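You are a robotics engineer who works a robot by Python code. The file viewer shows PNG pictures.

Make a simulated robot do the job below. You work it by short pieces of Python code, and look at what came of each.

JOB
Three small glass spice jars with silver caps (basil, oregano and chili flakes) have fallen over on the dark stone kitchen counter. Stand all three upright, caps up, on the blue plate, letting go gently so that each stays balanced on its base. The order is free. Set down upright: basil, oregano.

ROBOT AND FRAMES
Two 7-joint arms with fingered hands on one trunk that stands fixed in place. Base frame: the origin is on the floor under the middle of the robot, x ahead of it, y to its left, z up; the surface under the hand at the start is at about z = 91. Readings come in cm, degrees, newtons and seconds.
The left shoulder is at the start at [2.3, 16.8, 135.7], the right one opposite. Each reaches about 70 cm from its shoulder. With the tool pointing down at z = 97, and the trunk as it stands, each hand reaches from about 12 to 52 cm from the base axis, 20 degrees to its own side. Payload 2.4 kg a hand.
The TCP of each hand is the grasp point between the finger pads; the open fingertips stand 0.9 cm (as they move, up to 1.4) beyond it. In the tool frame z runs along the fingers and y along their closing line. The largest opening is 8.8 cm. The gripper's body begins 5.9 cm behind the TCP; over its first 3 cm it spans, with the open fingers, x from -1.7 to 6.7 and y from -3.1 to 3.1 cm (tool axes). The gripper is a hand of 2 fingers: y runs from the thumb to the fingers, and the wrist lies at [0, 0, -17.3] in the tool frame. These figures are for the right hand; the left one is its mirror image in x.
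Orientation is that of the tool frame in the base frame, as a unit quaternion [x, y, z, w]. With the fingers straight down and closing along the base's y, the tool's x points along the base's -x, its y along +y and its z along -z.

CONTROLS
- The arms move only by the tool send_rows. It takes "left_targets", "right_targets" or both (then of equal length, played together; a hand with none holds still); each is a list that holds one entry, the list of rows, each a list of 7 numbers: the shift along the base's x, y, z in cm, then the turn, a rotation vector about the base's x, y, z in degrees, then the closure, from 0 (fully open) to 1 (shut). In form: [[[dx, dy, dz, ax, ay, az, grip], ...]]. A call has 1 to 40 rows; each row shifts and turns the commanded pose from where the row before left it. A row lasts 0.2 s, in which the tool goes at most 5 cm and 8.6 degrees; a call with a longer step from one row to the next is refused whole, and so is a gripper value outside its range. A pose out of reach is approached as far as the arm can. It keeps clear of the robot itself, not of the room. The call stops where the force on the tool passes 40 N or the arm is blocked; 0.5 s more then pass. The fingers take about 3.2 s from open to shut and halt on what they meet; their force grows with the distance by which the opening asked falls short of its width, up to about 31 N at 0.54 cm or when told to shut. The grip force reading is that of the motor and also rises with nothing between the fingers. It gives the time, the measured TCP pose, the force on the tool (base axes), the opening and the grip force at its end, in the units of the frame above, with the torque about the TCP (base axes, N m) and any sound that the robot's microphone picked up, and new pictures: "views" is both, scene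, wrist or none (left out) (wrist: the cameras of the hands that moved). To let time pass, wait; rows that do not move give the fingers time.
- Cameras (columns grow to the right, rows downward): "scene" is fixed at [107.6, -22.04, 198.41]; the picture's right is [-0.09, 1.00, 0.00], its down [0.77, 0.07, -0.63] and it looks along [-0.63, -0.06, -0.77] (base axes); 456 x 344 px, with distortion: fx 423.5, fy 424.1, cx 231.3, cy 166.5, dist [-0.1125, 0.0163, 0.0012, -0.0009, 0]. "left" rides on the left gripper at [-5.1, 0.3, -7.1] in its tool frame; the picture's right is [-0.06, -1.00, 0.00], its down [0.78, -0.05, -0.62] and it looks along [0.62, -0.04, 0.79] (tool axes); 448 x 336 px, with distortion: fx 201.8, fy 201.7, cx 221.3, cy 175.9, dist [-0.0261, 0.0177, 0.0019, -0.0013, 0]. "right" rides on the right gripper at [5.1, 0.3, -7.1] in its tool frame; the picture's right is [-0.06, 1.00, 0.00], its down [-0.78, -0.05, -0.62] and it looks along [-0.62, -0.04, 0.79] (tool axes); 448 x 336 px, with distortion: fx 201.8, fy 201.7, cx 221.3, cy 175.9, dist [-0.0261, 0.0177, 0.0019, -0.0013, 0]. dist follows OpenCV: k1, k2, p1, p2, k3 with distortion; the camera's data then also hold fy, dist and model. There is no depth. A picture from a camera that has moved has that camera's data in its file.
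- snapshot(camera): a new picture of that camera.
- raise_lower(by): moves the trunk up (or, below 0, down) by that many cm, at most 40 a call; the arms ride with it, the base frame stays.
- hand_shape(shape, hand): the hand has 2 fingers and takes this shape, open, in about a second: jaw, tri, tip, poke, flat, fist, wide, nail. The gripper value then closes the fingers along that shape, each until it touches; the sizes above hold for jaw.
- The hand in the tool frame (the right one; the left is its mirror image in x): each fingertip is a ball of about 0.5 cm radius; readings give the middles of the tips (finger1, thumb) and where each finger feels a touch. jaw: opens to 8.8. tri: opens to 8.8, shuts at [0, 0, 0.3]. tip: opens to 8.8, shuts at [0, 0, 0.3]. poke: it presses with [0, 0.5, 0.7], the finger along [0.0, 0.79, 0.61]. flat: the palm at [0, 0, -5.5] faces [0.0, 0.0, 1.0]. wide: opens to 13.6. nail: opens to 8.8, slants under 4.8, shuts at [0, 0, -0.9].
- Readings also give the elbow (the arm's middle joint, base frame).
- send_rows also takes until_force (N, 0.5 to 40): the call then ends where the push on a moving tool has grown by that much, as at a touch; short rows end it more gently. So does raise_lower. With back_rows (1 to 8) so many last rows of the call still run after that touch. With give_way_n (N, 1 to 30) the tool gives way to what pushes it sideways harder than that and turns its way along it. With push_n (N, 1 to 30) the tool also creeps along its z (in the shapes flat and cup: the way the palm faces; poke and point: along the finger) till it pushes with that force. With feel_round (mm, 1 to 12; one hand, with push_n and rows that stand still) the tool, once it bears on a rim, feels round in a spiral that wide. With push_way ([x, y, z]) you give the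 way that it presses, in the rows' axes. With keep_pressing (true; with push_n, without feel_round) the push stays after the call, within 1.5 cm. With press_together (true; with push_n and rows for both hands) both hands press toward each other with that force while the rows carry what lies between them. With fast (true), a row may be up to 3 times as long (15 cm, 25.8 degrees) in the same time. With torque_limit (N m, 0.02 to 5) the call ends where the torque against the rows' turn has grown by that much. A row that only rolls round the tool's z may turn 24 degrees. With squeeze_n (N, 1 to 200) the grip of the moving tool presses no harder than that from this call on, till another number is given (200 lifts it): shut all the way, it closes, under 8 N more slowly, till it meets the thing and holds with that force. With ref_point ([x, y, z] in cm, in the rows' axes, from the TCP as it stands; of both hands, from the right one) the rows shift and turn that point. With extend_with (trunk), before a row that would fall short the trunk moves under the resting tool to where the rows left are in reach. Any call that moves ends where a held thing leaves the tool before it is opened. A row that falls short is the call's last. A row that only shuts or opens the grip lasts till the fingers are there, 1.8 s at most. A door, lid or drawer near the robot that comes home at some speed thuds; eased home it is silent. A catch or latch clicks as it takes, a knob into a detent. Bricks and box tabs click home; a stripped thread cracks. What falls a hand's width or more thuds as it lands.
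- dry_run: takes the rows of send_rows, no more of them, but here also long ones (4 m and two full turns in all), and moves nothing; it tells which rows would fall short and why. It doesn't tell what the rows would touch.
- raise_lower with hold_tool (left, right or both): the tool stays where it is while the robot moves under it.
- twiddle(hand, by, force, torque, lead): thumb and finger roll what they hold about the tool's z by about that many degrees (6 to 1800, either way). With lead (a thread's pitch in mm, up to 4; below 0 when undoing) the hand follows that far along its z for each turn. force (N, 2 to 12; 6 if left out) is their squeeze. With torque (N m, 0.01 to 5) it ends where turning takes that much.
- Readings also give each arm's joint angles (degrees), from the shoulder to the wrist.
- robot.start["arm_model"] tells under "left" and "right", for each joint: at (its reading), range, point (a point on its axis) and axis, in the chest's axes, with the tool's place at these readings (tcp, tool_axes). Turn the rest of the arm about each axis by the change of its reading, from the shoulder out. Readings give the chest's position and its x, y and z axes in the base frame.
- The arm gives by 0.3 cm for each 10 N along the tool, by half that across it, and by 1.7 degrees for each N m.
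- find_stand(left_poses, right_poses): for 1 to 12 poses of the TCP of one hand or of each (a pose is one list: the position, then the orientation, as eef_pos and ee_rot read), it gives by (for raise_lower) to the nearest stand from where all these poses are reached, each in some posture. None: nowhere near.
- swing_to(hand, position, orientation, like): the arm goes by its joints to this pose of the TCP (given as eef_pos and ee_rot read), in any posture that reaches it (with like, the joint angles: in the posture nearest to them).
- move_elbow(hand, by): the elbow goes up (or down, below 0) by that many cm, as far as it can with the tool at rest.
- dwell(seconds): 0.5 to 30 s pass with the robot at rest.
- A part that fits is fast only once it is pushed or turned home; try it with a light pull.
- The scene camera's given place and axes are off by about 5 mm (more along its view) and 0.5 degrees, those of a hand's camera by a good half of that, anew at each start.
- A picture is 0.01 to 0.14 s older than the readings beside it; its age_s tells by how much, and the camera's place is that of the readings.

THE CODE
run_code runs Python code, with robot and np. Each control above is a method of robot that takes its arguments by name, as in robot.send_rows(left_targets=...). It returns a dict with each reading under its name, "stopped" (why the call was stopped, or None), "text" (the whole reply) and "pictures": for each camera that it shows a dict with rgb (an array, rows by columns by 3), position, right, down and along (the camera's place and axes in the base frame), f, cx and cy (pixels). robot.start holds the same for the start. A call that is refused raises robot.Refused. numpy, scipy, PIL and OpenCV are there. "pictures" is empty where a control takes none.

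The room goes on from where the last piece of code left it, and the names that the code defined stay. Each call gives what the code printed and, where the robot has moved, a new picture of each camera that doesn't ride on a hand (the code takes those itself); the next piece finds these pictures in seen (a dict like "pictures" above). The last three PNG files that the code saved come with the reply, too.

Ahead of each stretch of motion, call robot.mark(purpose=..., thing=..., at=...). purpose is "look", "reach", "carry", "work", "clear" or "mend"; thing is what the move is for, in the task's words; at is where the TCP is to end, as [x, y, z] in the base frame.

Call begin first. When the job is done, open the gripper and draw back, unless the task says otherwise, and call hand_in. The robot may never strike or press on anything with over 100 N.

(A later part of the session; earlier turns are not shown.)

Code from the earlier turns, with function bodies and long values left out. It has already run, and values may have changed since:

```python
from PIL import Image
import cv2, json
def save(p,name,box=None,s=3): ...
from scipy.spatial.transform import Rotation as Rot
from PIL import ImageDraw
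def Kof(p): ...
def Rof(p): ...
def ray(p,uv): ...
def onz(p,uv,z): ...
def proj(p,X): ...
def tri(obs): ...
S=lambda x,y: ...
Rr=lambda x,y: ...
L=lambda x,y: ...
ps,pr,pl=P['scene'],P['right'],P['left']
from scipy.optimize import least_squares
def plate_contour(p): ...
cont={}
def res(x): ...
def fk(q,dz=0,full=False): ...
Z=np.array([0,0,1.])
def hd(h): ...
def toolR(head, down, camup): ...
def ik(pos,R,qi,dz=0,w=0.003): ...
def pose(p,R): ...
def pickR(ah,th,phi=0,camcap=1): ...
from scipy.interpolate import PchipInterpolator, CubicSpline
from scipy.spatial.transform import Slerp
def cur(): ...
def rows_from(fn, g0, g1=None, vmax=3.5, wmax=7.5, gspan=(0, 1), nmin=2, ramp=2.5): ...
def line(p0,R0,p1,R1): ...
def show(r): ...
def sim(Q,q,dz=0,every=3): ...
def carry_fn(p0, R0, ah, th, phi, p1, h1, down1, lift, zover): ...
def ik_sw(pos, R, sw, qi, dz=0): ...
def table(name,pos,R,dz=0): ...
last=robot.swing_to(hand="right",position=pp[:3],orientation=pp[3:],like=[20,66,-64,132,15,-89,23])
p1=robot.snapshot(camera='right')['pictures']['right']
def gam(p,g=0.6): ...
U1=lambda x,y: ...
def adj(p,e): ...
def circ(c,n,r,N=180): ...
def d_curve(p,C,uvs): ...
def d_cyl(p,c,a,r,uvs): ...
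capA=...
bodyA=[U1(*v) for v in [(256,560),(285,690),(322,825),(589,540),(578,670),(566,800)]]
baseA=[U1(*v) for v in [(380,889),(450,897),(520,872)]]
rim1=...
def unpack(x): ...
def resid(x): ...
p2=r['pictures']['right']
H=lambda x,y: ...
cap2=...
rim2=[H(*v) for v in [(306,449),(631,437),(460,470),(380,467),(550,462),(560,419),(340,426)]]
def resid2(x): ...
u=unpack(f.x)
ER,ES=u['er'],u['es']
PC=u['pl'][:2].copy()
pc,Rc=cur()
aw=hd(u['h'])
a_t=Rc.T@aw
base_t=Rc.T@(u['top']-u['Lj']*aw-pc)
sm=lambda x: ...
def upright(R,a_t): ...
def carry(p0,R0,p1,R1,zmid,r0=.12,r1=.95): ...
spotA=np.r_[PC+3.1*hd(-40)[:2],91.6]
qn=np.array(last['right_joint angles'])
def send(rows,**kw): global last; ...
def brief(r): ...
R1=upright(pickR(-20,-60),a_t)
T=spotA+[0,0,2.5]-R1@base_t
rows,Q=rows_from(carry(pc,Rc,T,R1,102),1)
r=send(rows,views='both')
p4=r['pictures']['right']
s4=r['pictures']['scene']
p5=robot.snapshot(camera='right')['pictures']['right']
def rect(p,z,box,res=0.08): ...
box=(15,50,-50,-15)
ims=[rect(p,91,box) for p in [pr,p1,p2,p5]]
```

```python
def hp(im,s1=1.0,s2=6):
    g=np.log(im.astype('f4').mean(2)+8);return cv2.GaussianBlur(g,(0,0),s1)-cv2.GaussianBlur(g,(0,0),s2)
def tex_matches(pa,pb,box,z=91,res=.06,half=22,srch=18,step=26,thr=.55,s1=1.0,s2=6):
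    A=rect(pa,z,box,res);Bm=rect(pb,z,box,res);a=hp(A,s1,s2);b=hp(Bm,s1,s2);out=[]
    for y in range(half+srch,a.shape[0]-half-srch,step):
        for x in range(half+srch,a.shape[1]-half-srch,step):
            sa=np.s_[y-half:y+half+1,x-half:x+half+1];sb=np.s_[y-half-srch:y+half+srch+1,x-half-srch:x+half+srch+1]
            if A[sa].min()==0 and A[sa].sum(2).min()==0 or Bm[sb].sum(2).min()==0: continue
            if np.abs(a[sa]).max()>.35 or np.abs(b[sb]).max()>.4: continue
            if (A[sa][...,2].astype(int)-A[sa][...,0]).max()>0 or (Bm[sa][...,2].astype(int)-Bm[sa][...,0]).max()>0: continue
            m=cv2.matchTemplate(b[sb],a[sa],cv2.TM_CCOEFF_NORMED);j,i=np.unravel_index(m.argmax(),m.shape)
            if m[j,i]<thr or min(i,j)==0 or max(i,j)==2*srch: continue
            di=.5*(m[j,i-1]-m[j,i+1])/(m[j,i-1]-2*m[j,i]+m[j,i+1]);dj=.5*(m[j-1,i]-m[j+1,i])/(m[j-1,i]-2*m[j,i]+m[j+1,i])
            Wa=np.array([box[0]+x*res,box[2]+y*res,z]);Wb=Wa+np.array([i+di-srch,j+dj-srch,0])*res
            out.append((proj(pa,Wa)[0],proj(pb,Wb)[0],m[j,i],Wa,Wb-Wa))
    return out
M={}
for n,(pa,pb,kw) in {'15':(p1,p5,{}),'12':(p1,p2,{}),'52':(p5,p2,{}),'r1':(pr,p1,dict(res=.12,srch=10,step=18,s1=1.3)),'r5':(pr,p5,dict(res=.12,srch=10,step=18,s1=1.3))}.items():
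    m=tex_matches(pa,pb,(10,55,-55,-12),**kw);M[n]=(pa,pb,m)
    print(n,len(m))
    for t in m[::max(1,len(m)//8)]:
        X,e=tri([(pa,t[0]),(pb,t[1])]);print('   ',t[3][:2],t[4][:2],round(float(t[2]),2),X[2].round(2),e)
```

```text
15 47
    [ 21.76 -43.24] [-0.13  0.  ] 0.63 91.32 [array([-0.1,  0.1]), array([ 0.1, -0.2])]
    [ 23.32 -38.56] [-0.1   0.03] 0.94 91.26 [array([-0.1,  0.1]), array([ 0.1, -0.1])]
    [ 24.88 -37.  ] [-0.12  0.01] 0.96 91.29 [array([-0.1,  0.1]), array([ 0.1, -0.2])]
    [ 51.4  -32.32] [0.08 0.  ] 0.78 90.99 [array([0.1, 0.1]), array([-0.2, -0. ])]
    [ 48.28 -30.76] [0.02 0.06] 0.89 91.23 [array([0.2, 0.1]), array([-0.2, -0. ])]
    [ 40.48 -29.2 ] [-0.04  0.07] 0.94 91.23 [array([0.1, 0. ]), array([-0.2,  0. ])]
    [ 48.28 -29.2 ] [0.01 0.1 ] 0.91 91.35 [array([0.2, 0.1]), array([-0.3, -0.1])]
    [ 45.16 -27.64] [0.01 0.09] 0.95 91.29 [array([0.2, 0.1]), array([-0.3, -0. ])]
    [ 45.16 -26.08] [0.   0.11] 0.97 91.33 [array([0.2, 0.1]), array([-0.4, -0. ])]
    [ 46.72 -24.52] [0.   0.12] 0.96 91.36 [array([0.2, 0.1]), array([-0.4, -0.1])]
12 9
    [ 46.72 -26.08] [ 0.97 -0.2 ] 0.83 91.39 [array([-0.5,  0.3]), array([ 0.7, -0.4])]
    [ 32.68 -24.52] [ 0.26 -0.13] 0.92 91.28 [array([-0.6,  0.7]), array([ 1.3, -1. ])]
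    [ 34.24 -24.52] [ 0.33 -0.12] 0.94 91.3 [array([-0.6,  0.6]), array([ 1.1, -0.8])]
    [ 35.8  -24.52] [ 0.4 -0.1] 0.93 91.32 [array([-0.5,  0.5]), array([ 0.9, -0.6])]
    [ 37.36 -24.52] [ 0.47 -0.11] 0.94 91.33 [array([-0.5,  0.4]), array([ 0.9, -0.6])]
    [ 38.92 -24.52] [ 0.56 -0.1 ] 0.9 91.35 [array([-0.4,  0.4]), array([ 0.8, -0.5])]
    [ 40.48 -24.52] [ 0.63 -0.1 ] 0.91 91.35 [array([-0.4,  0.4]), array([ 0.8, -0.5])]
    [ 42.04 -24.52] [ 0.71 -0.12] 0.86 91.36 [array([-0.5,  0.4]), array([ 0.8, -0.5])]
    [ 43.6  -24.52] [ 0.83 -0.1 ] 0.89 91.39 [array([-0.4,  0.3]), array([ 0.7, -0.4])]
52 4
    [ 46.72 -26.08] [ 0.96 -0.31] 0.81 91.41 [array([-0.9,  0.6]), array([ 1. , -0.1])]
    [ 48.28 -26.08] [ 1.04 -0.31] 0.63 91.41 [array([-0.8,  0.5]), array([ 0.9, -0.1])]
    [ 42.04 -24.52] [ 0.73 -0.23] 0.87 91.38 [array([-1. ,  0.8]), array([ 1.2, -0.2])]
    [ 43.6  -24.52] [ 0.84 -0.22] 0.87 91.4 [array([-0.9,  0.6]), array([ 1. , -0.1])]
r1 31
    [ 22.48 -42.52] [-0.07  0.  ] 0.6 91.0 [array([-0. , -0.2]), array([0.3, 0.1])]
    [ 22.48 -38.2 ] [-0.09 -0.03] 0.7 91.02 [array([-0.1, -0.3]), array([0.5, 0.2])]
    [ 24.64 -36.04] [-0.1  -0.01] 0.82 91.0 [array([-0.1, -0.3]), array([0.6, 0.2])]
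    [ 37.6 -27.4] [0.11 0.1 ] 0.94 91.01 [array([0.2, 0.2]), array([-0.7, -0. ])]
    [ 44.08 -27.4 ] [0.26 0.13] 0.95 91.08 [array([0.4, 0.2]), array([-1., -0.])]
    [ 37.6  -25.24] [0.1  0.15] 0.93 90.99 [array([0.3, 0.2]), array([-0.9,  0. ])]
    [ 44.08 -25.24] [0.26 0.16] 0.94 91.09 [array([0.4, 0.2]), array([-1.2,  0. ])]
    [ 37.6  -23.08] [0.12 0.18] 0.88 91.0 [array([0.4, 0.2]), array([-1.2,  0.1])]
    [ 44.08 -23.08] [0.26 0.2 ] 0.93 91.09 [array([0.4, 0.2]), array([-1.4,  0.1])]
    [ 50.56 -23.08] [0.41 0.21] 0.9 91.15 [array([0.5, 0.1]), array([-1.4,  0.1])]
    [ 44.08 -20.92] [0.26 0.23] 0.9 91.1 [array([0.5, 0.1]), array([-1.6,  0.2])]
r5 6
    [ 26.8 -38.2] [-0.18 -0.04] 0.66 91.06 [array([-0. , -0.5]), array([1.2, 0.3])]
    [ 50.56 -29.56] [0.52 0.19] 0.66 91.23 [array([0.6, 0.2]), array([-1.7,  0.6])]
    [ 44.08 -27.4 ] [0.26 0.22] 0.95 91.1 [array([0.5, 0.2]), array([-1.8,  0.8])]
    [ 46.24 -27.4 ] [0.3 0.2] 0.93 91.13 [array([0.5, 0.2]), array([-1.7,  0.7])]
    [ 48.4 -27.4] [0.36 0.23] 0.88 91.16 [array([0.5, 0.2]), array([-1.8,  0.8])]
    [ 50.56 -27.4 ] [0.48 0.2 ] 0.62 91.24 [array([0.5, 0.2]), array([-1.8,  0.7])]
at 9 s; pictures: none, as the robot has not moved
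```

```python
U5=lambda x,y:np.array([90+x/5-.4,y/5-.4])
pc,Rc=cur()
camT=dict(p5);camT['position']=Rc.T@(p5['position']-pc)
for k in ['right','down','along']:camT[k]=Rc.T@p5[k]
print(camT['position'],camT['right'],camT['along'])
tips=[([-0.02,0.3,0.26],U5(695,848)),([-0.04,-0.93,0.29],U5(563,847)),([0.03,3.55,0.3],H(609,329))]
for X,uv in tips: print(proj(camT,X)[0],uv)
views=[pr,p1,p2,p5]
def fast_onz(p,uv,z):
    n=cv2.undistortPoints(np.array(uv,float)[:,None,:],Kof(p),np.array(p['dist']))[:,0];d=np.c_[n,np.ones(len(n))]@Rof(p)
    return p['position']+d*((z-p['position'][2])/d[:,2])[:,None]
def rt(x):
    e=x[:6];z=x[6];V={id(p):adj(adj(p,e),x[7+6*i:13+6*i]) for i,p in enumerate(views)}
    out=[e/np.array([.25]*3+[.3]*3),(x[7:].reshape(-1,6)/np.array([.06]*3+[.12]*3)).ravel()]
    for n,(pa,pb,m) in M.items():
        ua=np.array([t[0] for t in m]);ub=np.array([t[1] for t in m])
        out.append(((proj(V[id(pa)],fast_onz(V[id(pb)],ub,z))-ua)/.3).ravel())
    for X,uv in tips: out.append((proj(adj(camT,e),X)[0]-uv)/1.5)
    return np.concatenate(out)
g=least_squares(rt,np.r_[np.zeros(6),91,np.zeros(24)],loss='soft_l1')
print(g.x[:7],np.std(g.fun));print(g.x[7:].reshape(-1,6));print(np.sqrt(np.diag(np.linalg.inv(g.jac.T@g.jac)))[:7],g.fun[-6:])
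ER=g.x[:6].copy();ZT=g.x[6]
cT=adj(camT,ER)
def onx(uv,x):
    o,d=ray(cT,uv);return o+d*(x-o[0])/d[0]
for n,l in {'p3 f':[(680,425),(598,342)],'p3 t':[(187,455),(300,362)],'p2 f':[(728,441),(668,347)],'p2 t':[(160,462),(248,366)],'open f':[(716,437),(697,348)],'open t':[(187,452),(200,366)]}.items():
    print(n,onx(H(*l[0]),.8),onx(H(*l[1]),.65))
```

```text
[ 5.28  0.42 -7.22] [-0.06  1.   -0.  ] [-0.62 -0.04  0.79]
[225.72 165.68] [228.6 169.2]
[198.89 166.99] [202.2 169. ]
[297.76 160.79] [304.25 164.25]
[-0.14 -0.13  0.39 -0.08 -0.09  0.33 91.05] 0.3197180687422459
[[ 0.02 -0.02 -0.02 -0.11 -0.17  0.01]
 [-0.02  0.02  0.    0.03  0.03 -0.01]
 [ 0.05 -0.03 -0.02 -0.01 -0.02 -0.01]
 [ 0.    0.02  0.07  0.05  0.06  0.04]]
[0.07 0.05 0.17 0.13 0.23 0.17 0.09] [ 0.12 -0.36 -0.98  0.56 -0.16 -0.16]
p3 f [ 0.8   3.29 -3.11] [ 0.65  2.83 -0.97]
p3 t [ 0.8  -3.53 -3.34] [ 0.65 -2.59 -1.19]
p2 f [ 0.8   3.78 -3.41] [ 0.65  4.   -1.2 ]
p2 t [ 0.8  -3.86 -3.44] [ 0.65 -3.54 -1.24]
open f [ 0.8   3.66 -3.34] [ 0.65  4.48 -1.26]
open t [ 0.8  -3.56 -3.28] [ 0.65 -4.47 -1.18]
at 9 s; pictures: none, as the robot has not moved
```

```python
VE={id(p):g.x[7+6*i:13+6*i] for i,p in enumerate(views)}
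def cal(p): 
    q=adj(p,ER)
    return adj(q,VE[id(p)]) if id(p) in VE else q
def rA(x):
    T=x[:3];a=hd(x[3]);Lj,rc,rb=x[4:7];c1,c2=cal(p1),cal(p2)
    return np.r_[d_curve(c1,circ(T,a,rc),capA),d_curve(c2,circ(T,a,rc),cap2),d_cyl(c1,T-6*a,a,rb,bodyA),d_curve(c1,circ(T-Lj*a,a,rb-.1),baseA)]
fa=least_squares(rA,[25.6,-25.7,93.1,134.3,9.8,2.05,2.07]);print('A before',fa.x,np.std(fa.fun))
rim5=[U5(*v) for v in [(400,850),(450,783),(530,722),(720,647),(820,621),(950,610),(1080,635),(1156,725),(1120,815),(1020,895),(760,1000),(650,1018),(550,1017)]]
def rP(x): 
    C=circ(x[:3],Z,x[3]);return np.r_[d_curve(cal(pr),C,cont['r'][1][::6]),d_curve(cal(p1),C,rim1),d_curve(cal(p2),C,rim2)]
fp=least_squares(rP,[42.3,-42,93,10]);print('plate',fp.x,np.std(fp.fun))
fp5=least_squares(lambda x:d_curve(cal(p5),circ(np.r_[x,fp.x[2]],Z,fp.x[3]),rim5),fp.x[:2]);print('plate now',fp5.x,np.std(fp5.fun))
Lj,rc,rb=fa.x[4:7];zA=fa.x[2]
# fill's top edge gives the place along the axis
ft1=[U1(*v) for v in [(320,608),(370,625),(420,629),(480,618),(530,590)]]
ft5=[U5(*v) for v in [(400,396),(450,386),(500,364),(550,328),(590,283)]]
fill1=[U1(*v) for v in [(292,590),(562,570),(541,800)]]
a0=hd(fa.x[3])
ff=least_squares(lambda x:np.r_[d_curve(cal(p1),circ(fa.x[:3]-x[0]*a0,a0,x[1]),ft1),d_cyl(cal(p1),fa.x[:3]-6*a0,a0,x[1],fill1)],[4,1.8]);print('fill',ff.x)
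body5=[U5(*v) for v in [(300,410),(380,535),(480,683),(640,260),(678,410),(715,570)]]
def r5(x):
    T=np.r_[x[:2],zA];a=hd(x[2]);return np.r_[d_cyl(cal(p5),T-6*a,a,rb,body5),d_curve(cal(p5),circ(T-ff.x[0]*a,a,ff.x[1]),ft5)]
f5=least_squares(r5,[27,-27,134]);print('A now',f5.x,f5.fun)
topA=np.r_[f5.x[:2],zA];hA=f5.x[2];print('base to plate centre',np.linalg.norm((topA-Lj*hd(hA))[:2]-fp.x[:2]))
PC=fp.x[:2].copy()
```

```text
A before [ 25.42 -25.8   92.95 134.25   9.74   2.06   2.09] 0.6639634096132992
plate [ 41.79 -41.79  92.92   9.9 ] 0.6949688183601617
plate now [ 41.88 -41.77] 0.5219305024704911
fill [3.77 1.75]
A now [ 26.3  -27.01 132.18] [ 0.14  0.47  0.02  0.17  0.39 -0.01  0.27  0.04 -0.24 -0.37  0.42]
base to plate centre 11.726937881538415
at 9 s; pictures: none, as the robot has not moved
```

```python
GA=topA-5.0*hd(hA);GA[2]=92.2;RA=pickR(hA,28)
robot.mark(purpose="mend",thing="oregano jar",at=[float(v) for v in GA])
pc,Rc=cur()
mid=GA-5.0*RA[:,2]
def via(P,Rs,ts):
    f=PchipInterpolator(ts,np.array(P));sl=Slerp(ts,Rot.from_matrix(Rs));return lambda s:(f(s),sl(np.clip(s,0,1)).as_matrix())
def timed(fn,gs):
    n=len(gs);Q=[fn(s) for s in np.linspace(0,1,n+1)]
    return [[float(x) for x in np.r_[Q[i+1][0]-Q[i][0],np.degrees(Rot.from_matrix(Q[i+1][1]@Q[i][1].T).as_rotvec()),gs[i]]] for i in range(n)]
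rows=timed(via([pc,mid,GA-.5*RA[:,2],GA],[Rc,RA,RA,RA],[0,10/17,15/17,1]),[.3]*17)
r=send(rows,until_force=6,views='wrist')
p6=r['pictures']['right'];save(gam(p6,.75),'r0.png',None,2)
if not r['stopped']:
    r=send([[0,0,0,0,0,0,1.]]*2,squeeze_n=10,views='wrist')
    p7=r['pictures']['right'];save(gam(p7,.75),'r.png',None,2)
```

```text
stopped: None
clock: 13.7
right_eef_pos: [29.68, -30.72, 92.03]
right_ee_rot: [0.396, 0.886, -0.096, 0.221]
right_force: [-0.4, 0.1, 0.1]
right_wrist_torque: [-0.03, -0.01, -0.01]
right_opening: 6.07
right_finger_force: 0.0
right_shape: jaw
right_fingertips: [[-0.01, 3.61, 0.34], [-0.09, -3.67, 0.27]]
right_joint angles: [16.0, 58.9, -60.8, 104.1, 14.8, -68.2, 17.4]
right_elbow: [7.59, -39.03, 120.46]
right joints allow a turn about the tool's z of: [240.0, -230.0]
chest position: [0.69, -0.17, 135.58]
stopped: None
clock: 16.2
right_eef_pos: [29.68, -30.73, 92.02]
right_ee_rot: [0.396, 0.886, -0.097, 0.221]
right_force: [0.4, 0.1, 0.2]
right_mean force: [-0.23, 0.04, -0.11]
right_wrist_torque: [-0.03, 0.01, 0.01]
right_opening: 1.2
right_finger_force: 4.2
right_shape: jaw
right_fingertips: [[0.06, 0.22, -0.11], [-0.01, -0.83, -0.01]]
right_touch: [[-0.01, 1.61, -1.81], [-0.05, -1.38, -1.56]]
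right_joint angles: [16.0, 58.9, -60.8, 104.1, 14.7, -68.2, 17.5]
right_elbow: [7.59, -39.03, 120.46]
right joints allow a turn about the tool's z of: [240.0, -230.0]
chest position: [0.7, -0.18, 135.58]
at 16 s; pictures: scene, r0.png, r.png
```

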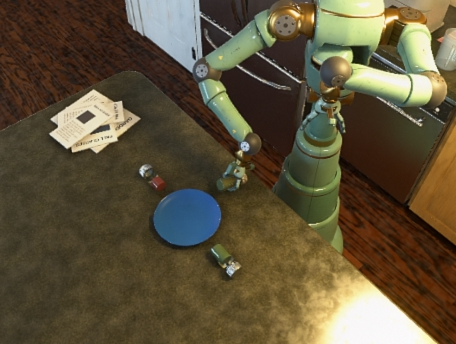

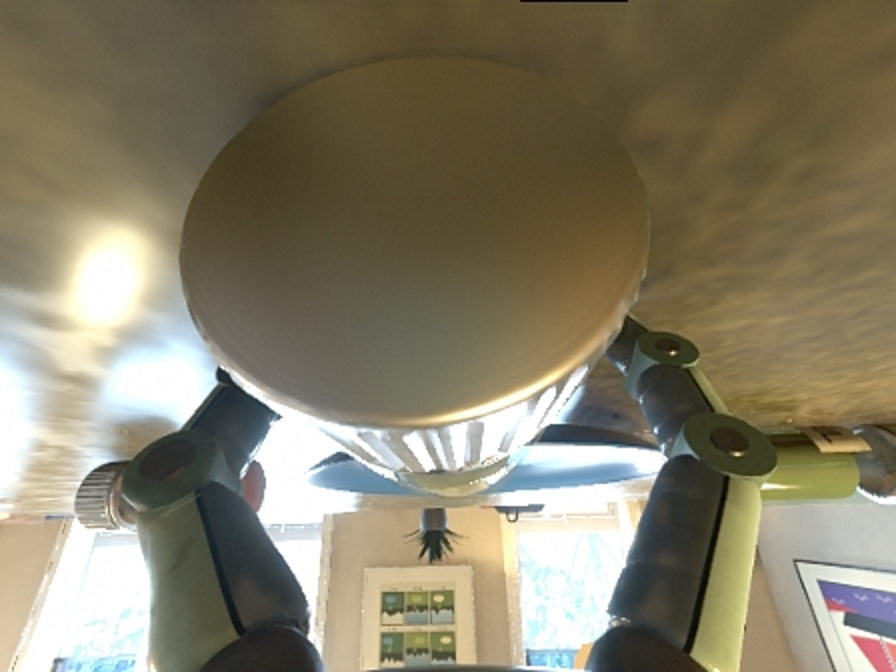

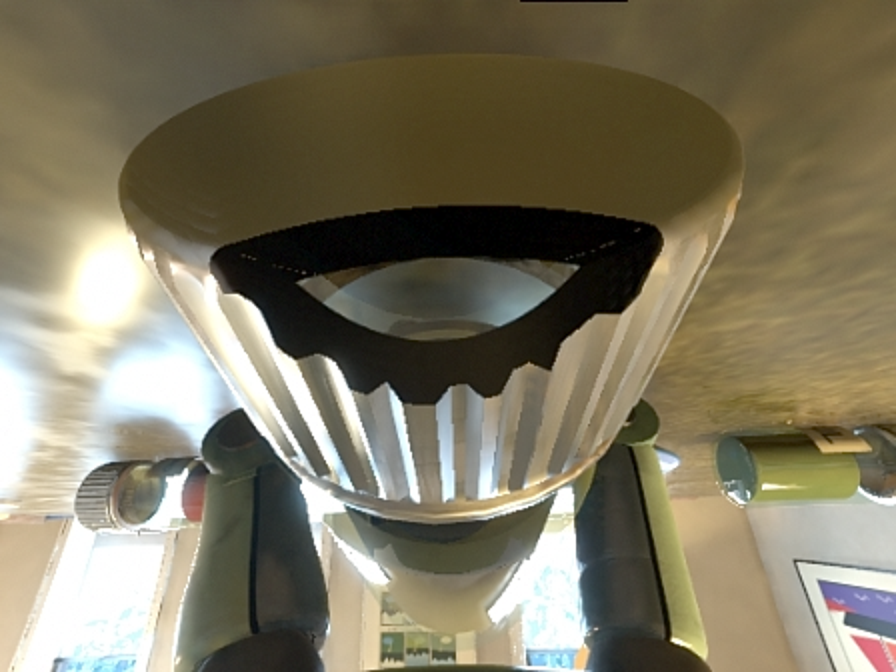

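```python
p8=robot.snapshot(camera='right')['pictures']['right']
rr=robot.snapshot(camera='left');l8=rr['pictures']['left'];print(rr['text'])
s8=robot.snapshot(camera='scene')['pictures']['scene']
cap7=[H(*v) for v in [(119,185),(135,148),(190,110),(280,76),(380,58),(480,54),(580,64),(670,88),(725,122),(745,168)]]
ring7=[H(*v) for v in [(320,493),(370,513),(440,522),(510,511),(565,485)]]
side7=[H(*v) for v in [(170,295),(240,400),(705,270),(650,380)]]
def axis_t(al,be): return np.array([np.cos(np.radians(al))*np.cos(np.radians(be)),np.sin(np.radians(be)),-np.sin(np.radians(al))*np.cos(np.radians(be))])
ring1=[U1(*v) for v in [(300,535),(350,551),(410,557),(470,547),(530,518)]]
fr=least_squares(lambda x:d_curve(cal(p1),circ(fa.x[:3]-x[0]*a0,a0,rc-.05),ring1),[2.5]);hc=fr.x[0];print('cap h',hc)
def r7(x):
    T=x[:3];a=axis_t(*x[3:5]);return np.r_[d_curve(cT,circ(T,a,rc),cap7),d_curve(cT,circ(T-hc*a,a,rc-.05),ring7),d_cyl(cT,T-a,a,rc,side7)]
f7=least_squares(r7,[4.5,0,-3.5,5,0]);print(f7.x,f7.fun)
save(gam(p8,.75),'r.png',None,2);save(l8,'l.png',(298,30,448,190),6);save(s8,'s.png',(200,140,280,210),10)
```

```text
taken
cap h 2.358641886934534
[ 4.66  0.14 -3.53 10.41  1.18] [-2.18  1.18  0.64  0.62  0.32  0.13  0.04  0.96  0.87 -2.36  2.21  0.47
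 -0.17  0.1   0.88 -1.28 -0.19 -0.4   1.45]
at 16 s; pictures: r.png, l.png, s.png
```

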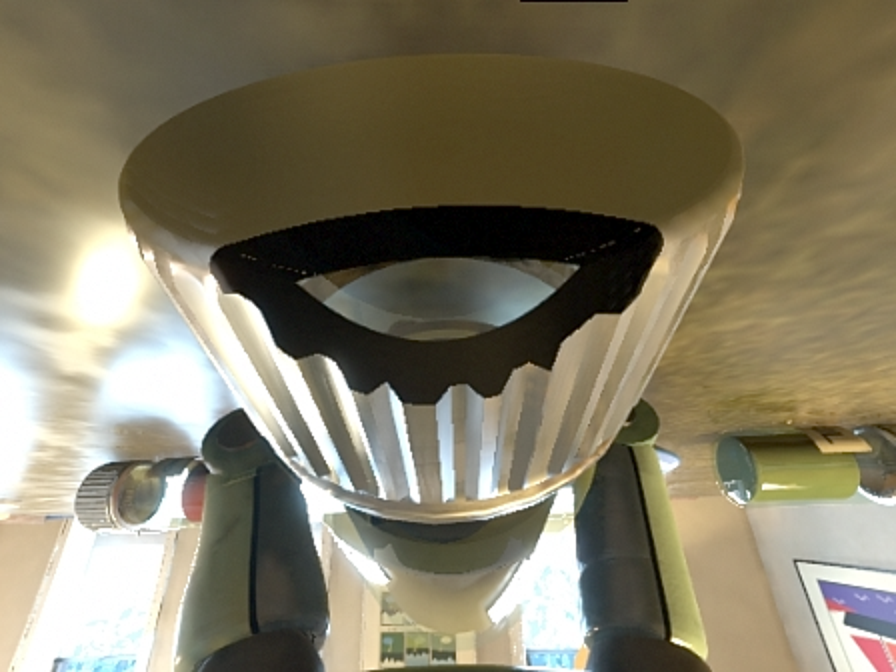

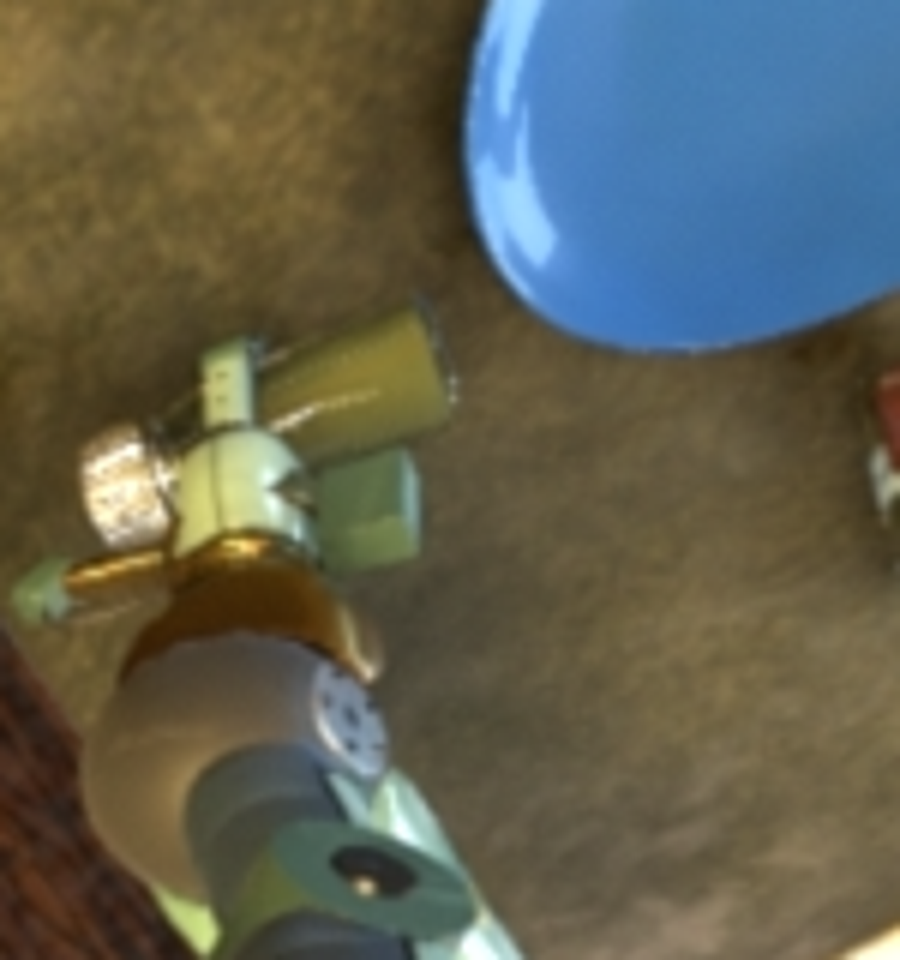

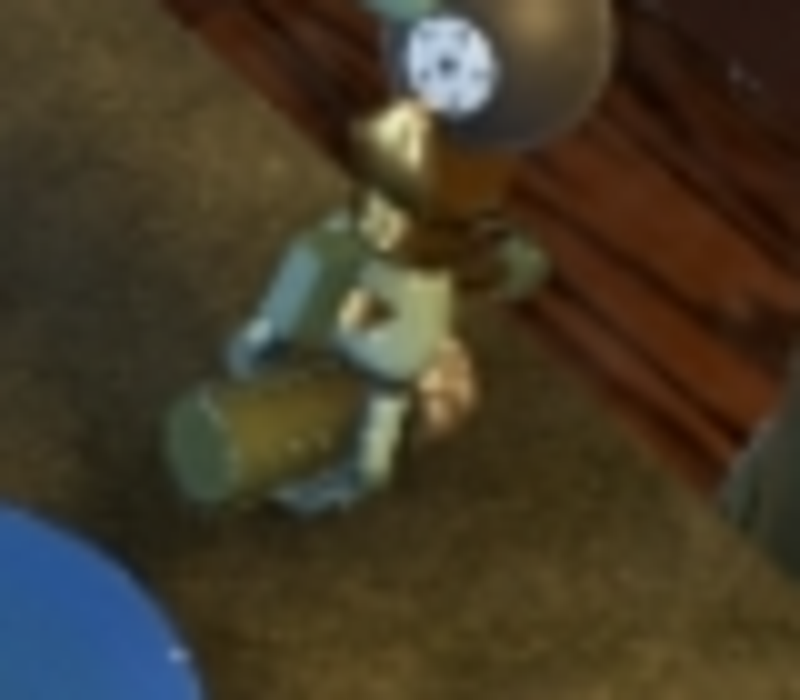

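```python
pc,Rc=cur()
for v in [(380,650),(350,595),(322,560),(312,500),(392,740),(82,790),(125,665),(175,565)]:
    o,d=ray(l8,np.array([298+v[0]/6-.4,30+v[1]/6-.4]));zz=Rc[:,2]
    t=np.linalg.lstsq(np.c_[d,-zz],pc-o,rcond=None)[0];print(v,'z',t[1].round(1),'r',np.linalg.norm(o+d*t[0]-pc-zz*t[1]).round(2))
spotA=np.r_[PC+3.25*hd(-20)[:2],91.6]
for dz in [-10,-18]:
  for h in [-45,-25,-10,5,20,35]:
    R=pickR(h,-86);table('A h%d'%h,spotA-R@np.array([-5,0,-2.7]),R,dz)
```

```text
(380, 650) z -13.0 r 3.68
(350, 595) z -10.6 r 2.99
(322, 560) z -8.9 r 2.3
(312, 500) z -6.0 r 1.98
(392, 740) z -16.3 r 3.94
(82, 790) z -18.3 r 2.87
(125, 665) z -13.4 r 2.35
(175, 565) z -8.8 r 1.45
A h-45 dz -10 D 45.9
   20 [ 14.  19.   9.  70. 108.  30.  -1.] 41 | [-72. -30. 179.] -7 e 0.0 [ 11. -26. 102.]
   45 [ 15.  32. -12.  70. 121.  44.   9.] 43 | [ -59.  -44. -171.] 1 e 0.0 [ 11. -31. 104.]
   70 [ 22.  45. -38.  70. 133.  56.  21.] 30 | [ -47.  -56. -159.] 12 e 0.0 [ 12. -35. 108.]
   90 [ 35.  52. -64.  70. 144.  63.  31.] 19 | [ -36.  -63. -149.] 23 e 0.0 [ 14. -37. 111.]
   110 [ 53.  54. -95.  70. 156.  69.  42.] 8 | [ -24.  -69. -138.] 34 e 0.0 [ 16. -37. 114.]
   130 [  70.   50. -125.   70.  168.   73.   54.] -4 | [ -12.  -73. -126.] 22 e 0.0 [ 20. -36. 117.]
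A h-25 dz -10 D 45.5
   20 [ 11.  20.  17.  71. 131.   3. -25.] 32 | [-49.  -3. 155.] 17 e 0.0 [  9. -27. 101.]
   45 [  9.  34.  -2.  71. 108.  17.  18.] 55 | [ -72.  -17. -162.] 9 e 0.0 [  8. -32. 104.]
   70 [ 13.  47. -26.  71. 116.  31.  32.] 48 | [ -64.  -31. -148.] 23 e 0.0 [  9. -36. 107.]
   90 [ 25.  56. -52.  71. 124.  42.  42.] 40 | [ -56.  -42. -138.] 33 e 0.0 [ 11. -38. 111.]
   110 [ 44.  60. -85.  71. 133.  51.  52.] 31 | [ -47.  -51. -128.] 43 e 0.0 [ 13. -39. 114.]
   130 [  65.   58. -120.   71.  142.   59.   63.] 21 | [ -38.  -59. -117.] 26 e 0.0 [ 17. -38. 117.]
A h-10 dz -10 D 46.5
   20 [ 12.  22.  22.  67. -75.  18. 179.] -7 | [105. -18.  -1.] 45 e 0.0 [  9. -28. 102.]
   45 [  8.  35.   3.  67.  -7.   8. 131.] 40 | [173.  -8. -49.] -9 e 0.0 [  8. -32. 104.]
   70 [ 11.  48. -21.  67.  71.  17.  73.] 64 | [-109.  -17. -107.] 54 e 0.0 [  8. -36. 108.]
   90 [ 21.  57. -45.  67.  91.  28.  69.] 64 | [ -89.  -28. -111.] 60 e 0.0 [ 10. -38. 111.]
   110 [ 39.  62. -78.  67. 105.  39.  72.] 58 | [ -75.  -39. -108.] 63 e 0.0 [ 12. -39. 114.]
   130 [  61.   61. -114.   67.  118.   50.   78.] 32 | [ -62.  -50. -102.] 32 e 0.0 [ 15. -39. 117.]
A h5 dz -10 D 48.4
   20 [ 16.  26.  25.  57. -71.  39. 173.] -1 | [109. -39.  -7.] 49 e 0.0 [ 11. -30. 103.]
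   45 [ 13.  37.   4.  57. -38.  29. 161.] 11 | [142. -29. -19.] 22 e 0.0 [  9. -33. 105.]
   70 [ 15.  49. -20.  57.   6.  26. 135.] 37 | [-174.  -26.  -45.] -9 e 0.0 [  9. -36. 108.]
   90 [ 22.  56. -44.  57.  41.  30. 115.] 54 | [-139.  -30.  -65.] 25 e 0.0 [ 10. -38. 111.]
   110 [ 37.  61. -74.  57.  67.  38. 105.] 54 | [-113.  -38.  -75.] 51 e 0.0 [ 12. -39. 114.]
   130 [  56.   61. -109.   57.   87.   47.  102.] 38 | [-93. -47. -78.] 38 e 0.0 [ 15. -39. 116.]
A h20 dz -10 D 51.0
   20 [ 26.  32.  22.  38. -69.  60. 165.] 6 | [111. -60. -15.] 35 e 0.0 [ 14. -32. 106.]
   45 [ 24.  40.  -0.  38. -42.  53. 160.] 12 | [138. -53. -20.] 25 e 0.0 [ 13. -34. 108.]
   70 [ 26.  47. -26.  38. -12.  49. 150.] 22 | [168. -49. -30.] -3 e 0.0 [ 13. -36. 109.]
   90 [ 32.  52. -49.  38.  12.  49. 141.] 30 | [-168.  -49.  -39.] -3 e 0.0 [ 13. -37. 111.]
   110 [ 41.  55. -76.  38.  36.  52. 133.] 35 | [-144.  -52.  -47.] 20 e 0.0 [ 14. -38. 113.]
   130 [  52.   55. -104.   38.   58.   57.  128.] 35 | [-122.  -57.  -52.] 35 e 0.0 [ 16. -38. 114.]
A h35 dz -10 D 54.0
   20 [ 42.  37.  22.  12. -78.  79. 155.] 10 | [102. -79. -25.] 10 e 1.5 [ 18. -35. 111.]
   45 [ 41.  38.  20.  12. -76.  79. 155.] 10 | [104. -79. -25.] 10 e 1.5 [ 18. -35. 111.]
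   70 [ 41.  39.  10.  12. -66.  78. 155.] 10 | [114. -78. -25.] 10 e 1.5 [ 18. -35. 111.]
   90 [ 41.  40.  -5.  12. -51.  76. 154.] 10 | [129. -76. -26.] 10 e 1.5 [ 18. -35. 111.]
   110 [ 41.  41. -12.  12. -44.  76. 153.] 10 | [136. -76. -27.] 10 e 1.5 [ 18. -35. 111.]
   130 [ 41.  41. -19.  12. -37.  75. 153.] 10 | [143. -75. -27.] 10 e 1.5 [ 18. -35. 111.]
A h-45 dz -18 D 41.4
   20 [ 14.  21.  11.  87. 135.  38. -30.] 29 | [-45. -38. 150.] 21 e 0.0 [ 11. -27.  94.]
   45 [ 13.  38.  -7.  87. 139.  50. -11.] 25 | [-41. -50. 169.] 3 e 0.0 [ 10. -33.  97.]
   70 [ 21.  53. -32.  87. 147.  61.   6.] 17 | [ -33.  -61. -174.] -1 e 0.0 [ 11. -38. 102.]
   90 [ 40.  62. -63.  87. 155.  68.  20.] 9 | [ -25.  -68. -160.] 11 e 0.0 [ 12. -40. 107.]
   110 [  69.   64. -104.   87.  164.   73.   34.] 0 | [ -16.  -73. -146.] 25 e 0.0 [ 15. -40. 112.]
   130 [  92.   57. -139.   87.  174.   76.   48.] -10 | [  -6.  -76. -132.] 8 e 0.0 [ 19. -39. 116.]
A h-25 dz -18 D 41.1
   20 [  10.   22.   20.   89. -179.   20.  -73.] -15 | [  1. -20. 107.] 45 e 0.0 [  9. -28.  94.]
   45 [  6.  39.   3.  89. 153.  24. -25.] 11 | [-27. -24. 155.] 16 e 0.0 [  7. -34.  97.]
   70 [  9.  55. -18.  89. 142.  34.   7.] 21 | [ -38.  -34. -173.] -1 e 0.0 [  7. -39. 102.]
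   90 [ 24.  67. -46.  89. 142.  43.  25.] 22 | [ -38.  -43. -155.] 16 e 0.0 [  9. -41. 107.]
   110 [ 60.  72. -95.  89. 145.  52.  41.] 18 | [ -35.  -52. -139.] 32 e 0.0 [ 12. -42. 112.]
   130 [  93.   65. -140.   89.  150.   59.   56.] 6 | [ -30.  -59. -124.] 6 e 0.0 [ 15. -41. 116.]
A h-10 dz -18 D 42.2
   20 [  10.   24.   25.   85. -120.   23. -131.] 41 | [ 60. -23.  49.] 47 e 0.0 [  9. -29.  94.]
   45 [   5.   40.    8.   85. -142.    9.  -89.] 22 | [38. -9. 91.] 59 e 0.0 [  6. -34.  97.]
   70 [  5.  56. -11.  85. 130.  12.  18.] 33 | [ -50.  -12. -162.] 9 e 0.0 [  6. -39. 102.]
   90 [ 16.  68. -36.  85. 120.  24.  43.] 44 | [ -60.  -24. -137.] 35 e 0.0 [  8. -41. 107.]
   110 [ 52.  75. -85.  85. 122.  36.  58.] 42 | [ -58.  -36. -122.] 49 e 0.0 [ 10. -42. 112.]
   130 [  91.   69. -138.   85.  127.   47.   69.] 8 | [ -53.  -47. -111.] 8 e 0.0 [ 14. -42. 116.]
A h5 dz -18 D 44.2
   20 [  13.   28.   28.   77.  -93.   39. -157.] 14 | [ 87. -39.  23.] 50 e 0.0 [ 10. -31.  95.]
   45 [   7.   42.   11.   77.  -69.   23. -162.] 9 | [111. -23.  18.] 52 e 0.0 [  7. -35.  98.]
   70 [  7.  57.  -9.  77. -10.  12. 156.] 15 | [170. -12. -24.] -6 e 0.0 [  7. -39. 103.]
   90 [ 16.  68. -34.  77.  52.  17. 108.] 63 | [-128.  -17.  -72.] 36 e 0.0 [  8. -41. 107.]
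   110 [ 47.  75. -79.  77.  80.  29.  95.] 67 | [-100.  -29.  -85.] 63 e 0.0 [ 10. -42. 111.]
   130 [  87.   71. -133.   77.   96.   42.   94.] 13 | [-84. -42. -86.] 13 e 0.0 [ 13. -42. 115.]
A h20 dz -18 D 47.1
   20 [  19.   33.   27.   64.  -81.   57. -170.] 2 | [ 99. -57.  10.] 55 e 0.0 [ 12. -32.  97.]
   45 [  14.   45.    9.   64.  -56.   44. -176.] -4 | [124. -44.   4.] 39 e 0.0 [  9. -36. 100.]
   70 [ 15.  57. -14.  64. -22.  35. 167.] 5 | [158. -35. -13.] 5 e 0.0 [  9. -39. 104.]
   90 [ 25.  66. -40.  64.  11.  34. 148.] 24 | [-169.  -34.  -32.] -5 e 0.0 [  9. -41. 107.]
   110 [ 49.  72. -80.  64.  41.  39. 131.] 40 | [-139.  -39.  -49.] 24 e 0.0 [ 11. -42. 111.]
   130 [  79.   69. -125.   64.   65.   48.  122.] 21 | [-115.  -48.  -58.] 21 e 0.0 [ 13. -41. 114.]
A h35 dz -18 D 50.3
   20 [ 31.  38.  22.  44. -75.  75. 179.] -6 | [105. -75.  -1.] 39 e 0.0 [ 15. -34. 101.]
   45 [ 28.  47.  -0.  44. -51.  67. 174.] -2 | [129. -67.  -6.] 34 e 0.0 [ 13. -37. 103.]
   70 [ 32.  56. -26.  44. -24.  61. 166.] 6 | [156. -61. -14.] 7 e 0.0 [ 13. -38. 105.]
   90 [ 40.  61. -52.  44.  -1.  59. 157.] 14 | [179. -59. -23.] -15 e 0.0 [ 13. -39. 107.]
   110 [ 55.  64. -84.  44.  22.  61. 148.] 23 | [-158.  -61.  -32.] 5 e 0.0 [ 14. -40. 109.]
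   130 [  70.   63. -116.   44.   44.   65.  141.] 30 | [-136.  -65.  -39.] 27 e 0.0 [ 16. -40. 111.]
at 16 s; pictures: none, as the robot has not moved
```

```python
pc,Rc=cur()
T1=np.array([32.5,-33.3,98.5]);R1=pickR(hA-10,14)
rows,Q=rows_from(via([pc,pc+[.3,-.3,3],T1],[Rc,pickR(hA,25),R1],[0,.4,1]),1,vmax=1.5,wmax=4)
robot.mark(purpose="carry",thing="oregano jar",at=[float(v) for v in spotA+[2.7,-.4,4.9]])
r=send(rows,squeeze_n=16,views='wrist')
p9=r['pictures']['right'];save(gam(p9,.75),'r.png',None,2)
l9=robot.snapshot(camera='left')['pictures']['left'];save(l9,'l.png',(298,0,448,160),6)
```

```text
stopped: None
clock: 18.2
right_eef_pos: [32.6, -33.23, 98.6]
right_ee_rot: [0.477, 0.871, -0.058, 0.106]
right_force: [-1.1, 0.1, -0.5]
right_wrist_torque: [-0.02, -0.01, 0.01]
right_opening: 0.65
right_finger_force: 15.9
right_shape: jaw
right_fingertips: [[0.04, -0.1, -0.12], [-0.02, -0.61, 0.06]]
right_touch: [[0.03, 1.79, -3.47], [0.11, -1.42, -1.72]]
right_joint angles: [25.3, 65.8, -52.2, 103.6, 46.6, -73.3, 5.7]
right_elbow: [9.17, -40.33, 124.22]
right joints allow a turn about the tool's z of: [250.0, -180.0]
chest position: [0.73, -0.2, 135.57]
at 18 s; pictures: scene, r.png, l.png
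```

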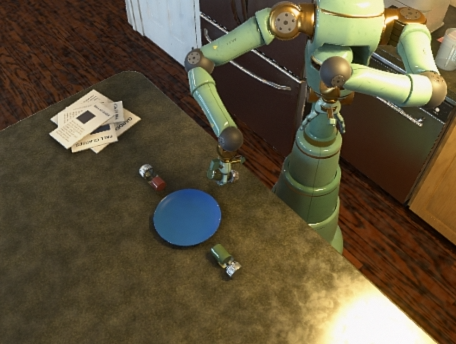

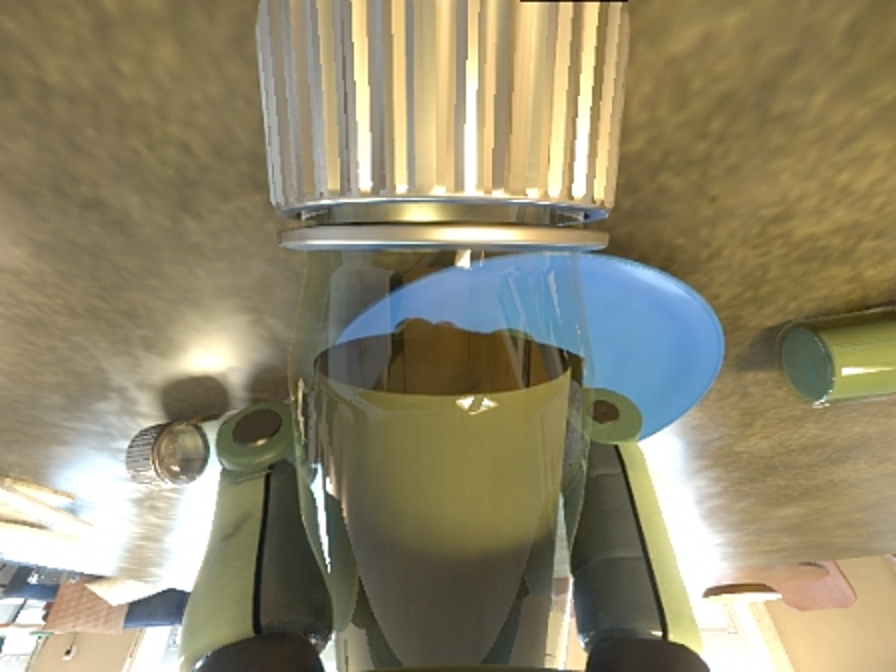

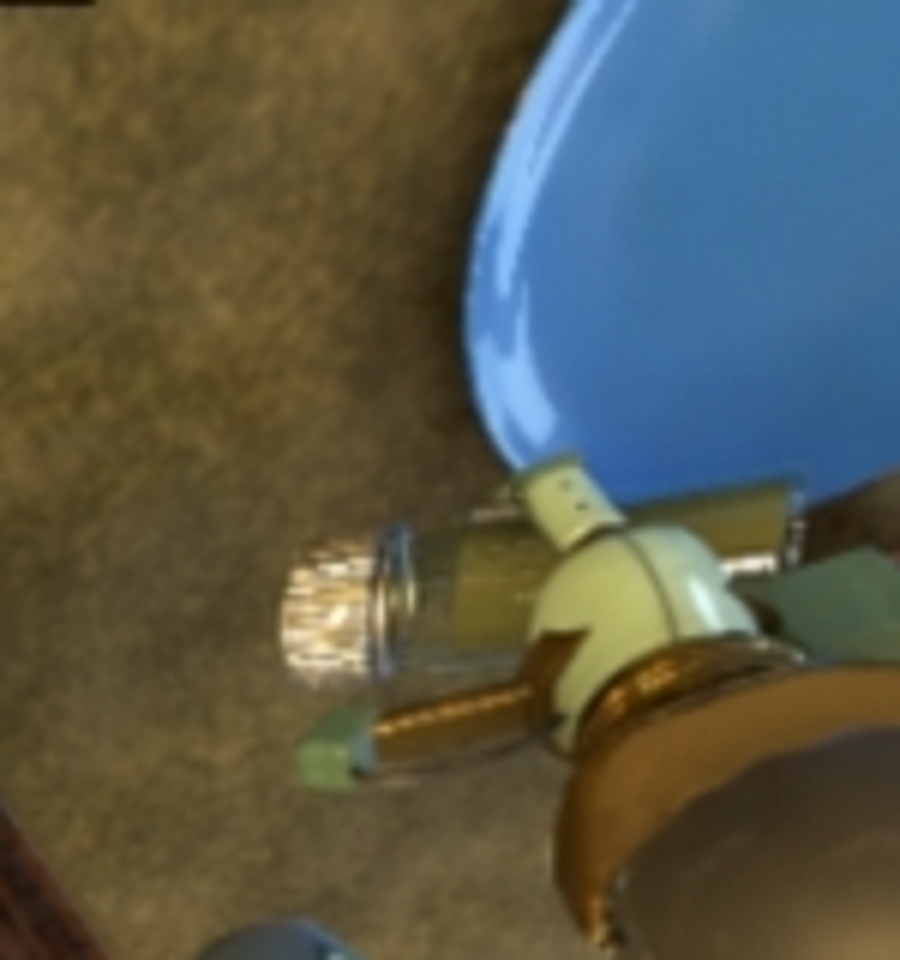

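```python
p10=robot.snapshot(camera='right')['pictures']['right']
print(np.abs(p10['rgb'].astype(float)-p9['rgb']).mean())
s10=robot.snapshot(camera='scene')['pictures']['scene']
side9=[H(*v) for v in [(257,45),(265,130),(274,205),(630,35),(622,120),(615,200)]]
ring9=[H(*v) for v in [(300,250),(440,253),(590,252),(279,242),(609,242)]]
ft9=[H(*v) for v in [(315,360),(350,385),(420,394),(500,393),(560,382),(583,362),(350,345),(545,343)]]
fs9=[H(*v) for v in [(342,500),(372,640),(565,470),(520,640)]]
def r9(x):
    T=x[:3];a=axis_t(*x[3:5]);return np.r_[d_cyl(cT,T-a,a,rc,side9),d_curve(cT,circ(T-hc*a,a,rc-.03),ring9),d_curve(cT,circ(T-ff.x[0]*a,a,ff.x[1]),ft9),d_cyl(cT,T-6*a,a,ff.x[1],fs9)]
f9=least_squares(r9,[6.5,0,-2.5,-5,0],loss='soft_l1');print(f9.x,f9.fun)
pc,Rc=cur();T=pc+Rc@f9.x[:3];a=Rc@axis_t(*f9.x[3:5]);print(T,a)
def overlay(p,T,a,box,s,name,Lj_=None,r_=None,gm=.75):
    Lj_=Lj_ or Lj;r_=r_ or rc
    im=Image.fromarray(gam(p,gm)).crop(box);im=im.resize((im.width*s,im.height*s),Image.BICUBIC);d=ImageDraw.Draw(im)
    for k in [0,hc,Lj_]:
        C=circ(T-k*a,a,r_,48);ok=(C-p['position'])@p['along']>.5
        for uv in (proj(p,C[ok])+.5-box[:2])*s if ok.any() else []: d.ellipse([uv[0]-1,uv[1]-1,uv[0]+1,uv[1]+1],fill='red')
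    im.save(name)
overlay(cal(p10),T,a,(0,0,448,336),2,'r.png');overlay(l9,T,a,(298,30,448,190),6,'l.png');overlay(adj(s10,ES),T,a,(180,130,270,220),10,'s.png')
```

```text
1.0900430484693877
[  5.13   0.26  -0.87 -22.18   2.09] [ -0.43   0.35   0.28  -0.32  -0.33  -0.24  -0.21  -0.22   1.19   5.21
   2.63   1.8   -0.16  -1.11   0.01   2.39   3.87  -3.38  -3.26  -3.88
 -11.86  -0.62 -15.63]
[ 30.03 -28.72  98.21] [-0.4   0.7  -0.59]
at 18 s; pictures: r.png, l.png, s.png
```

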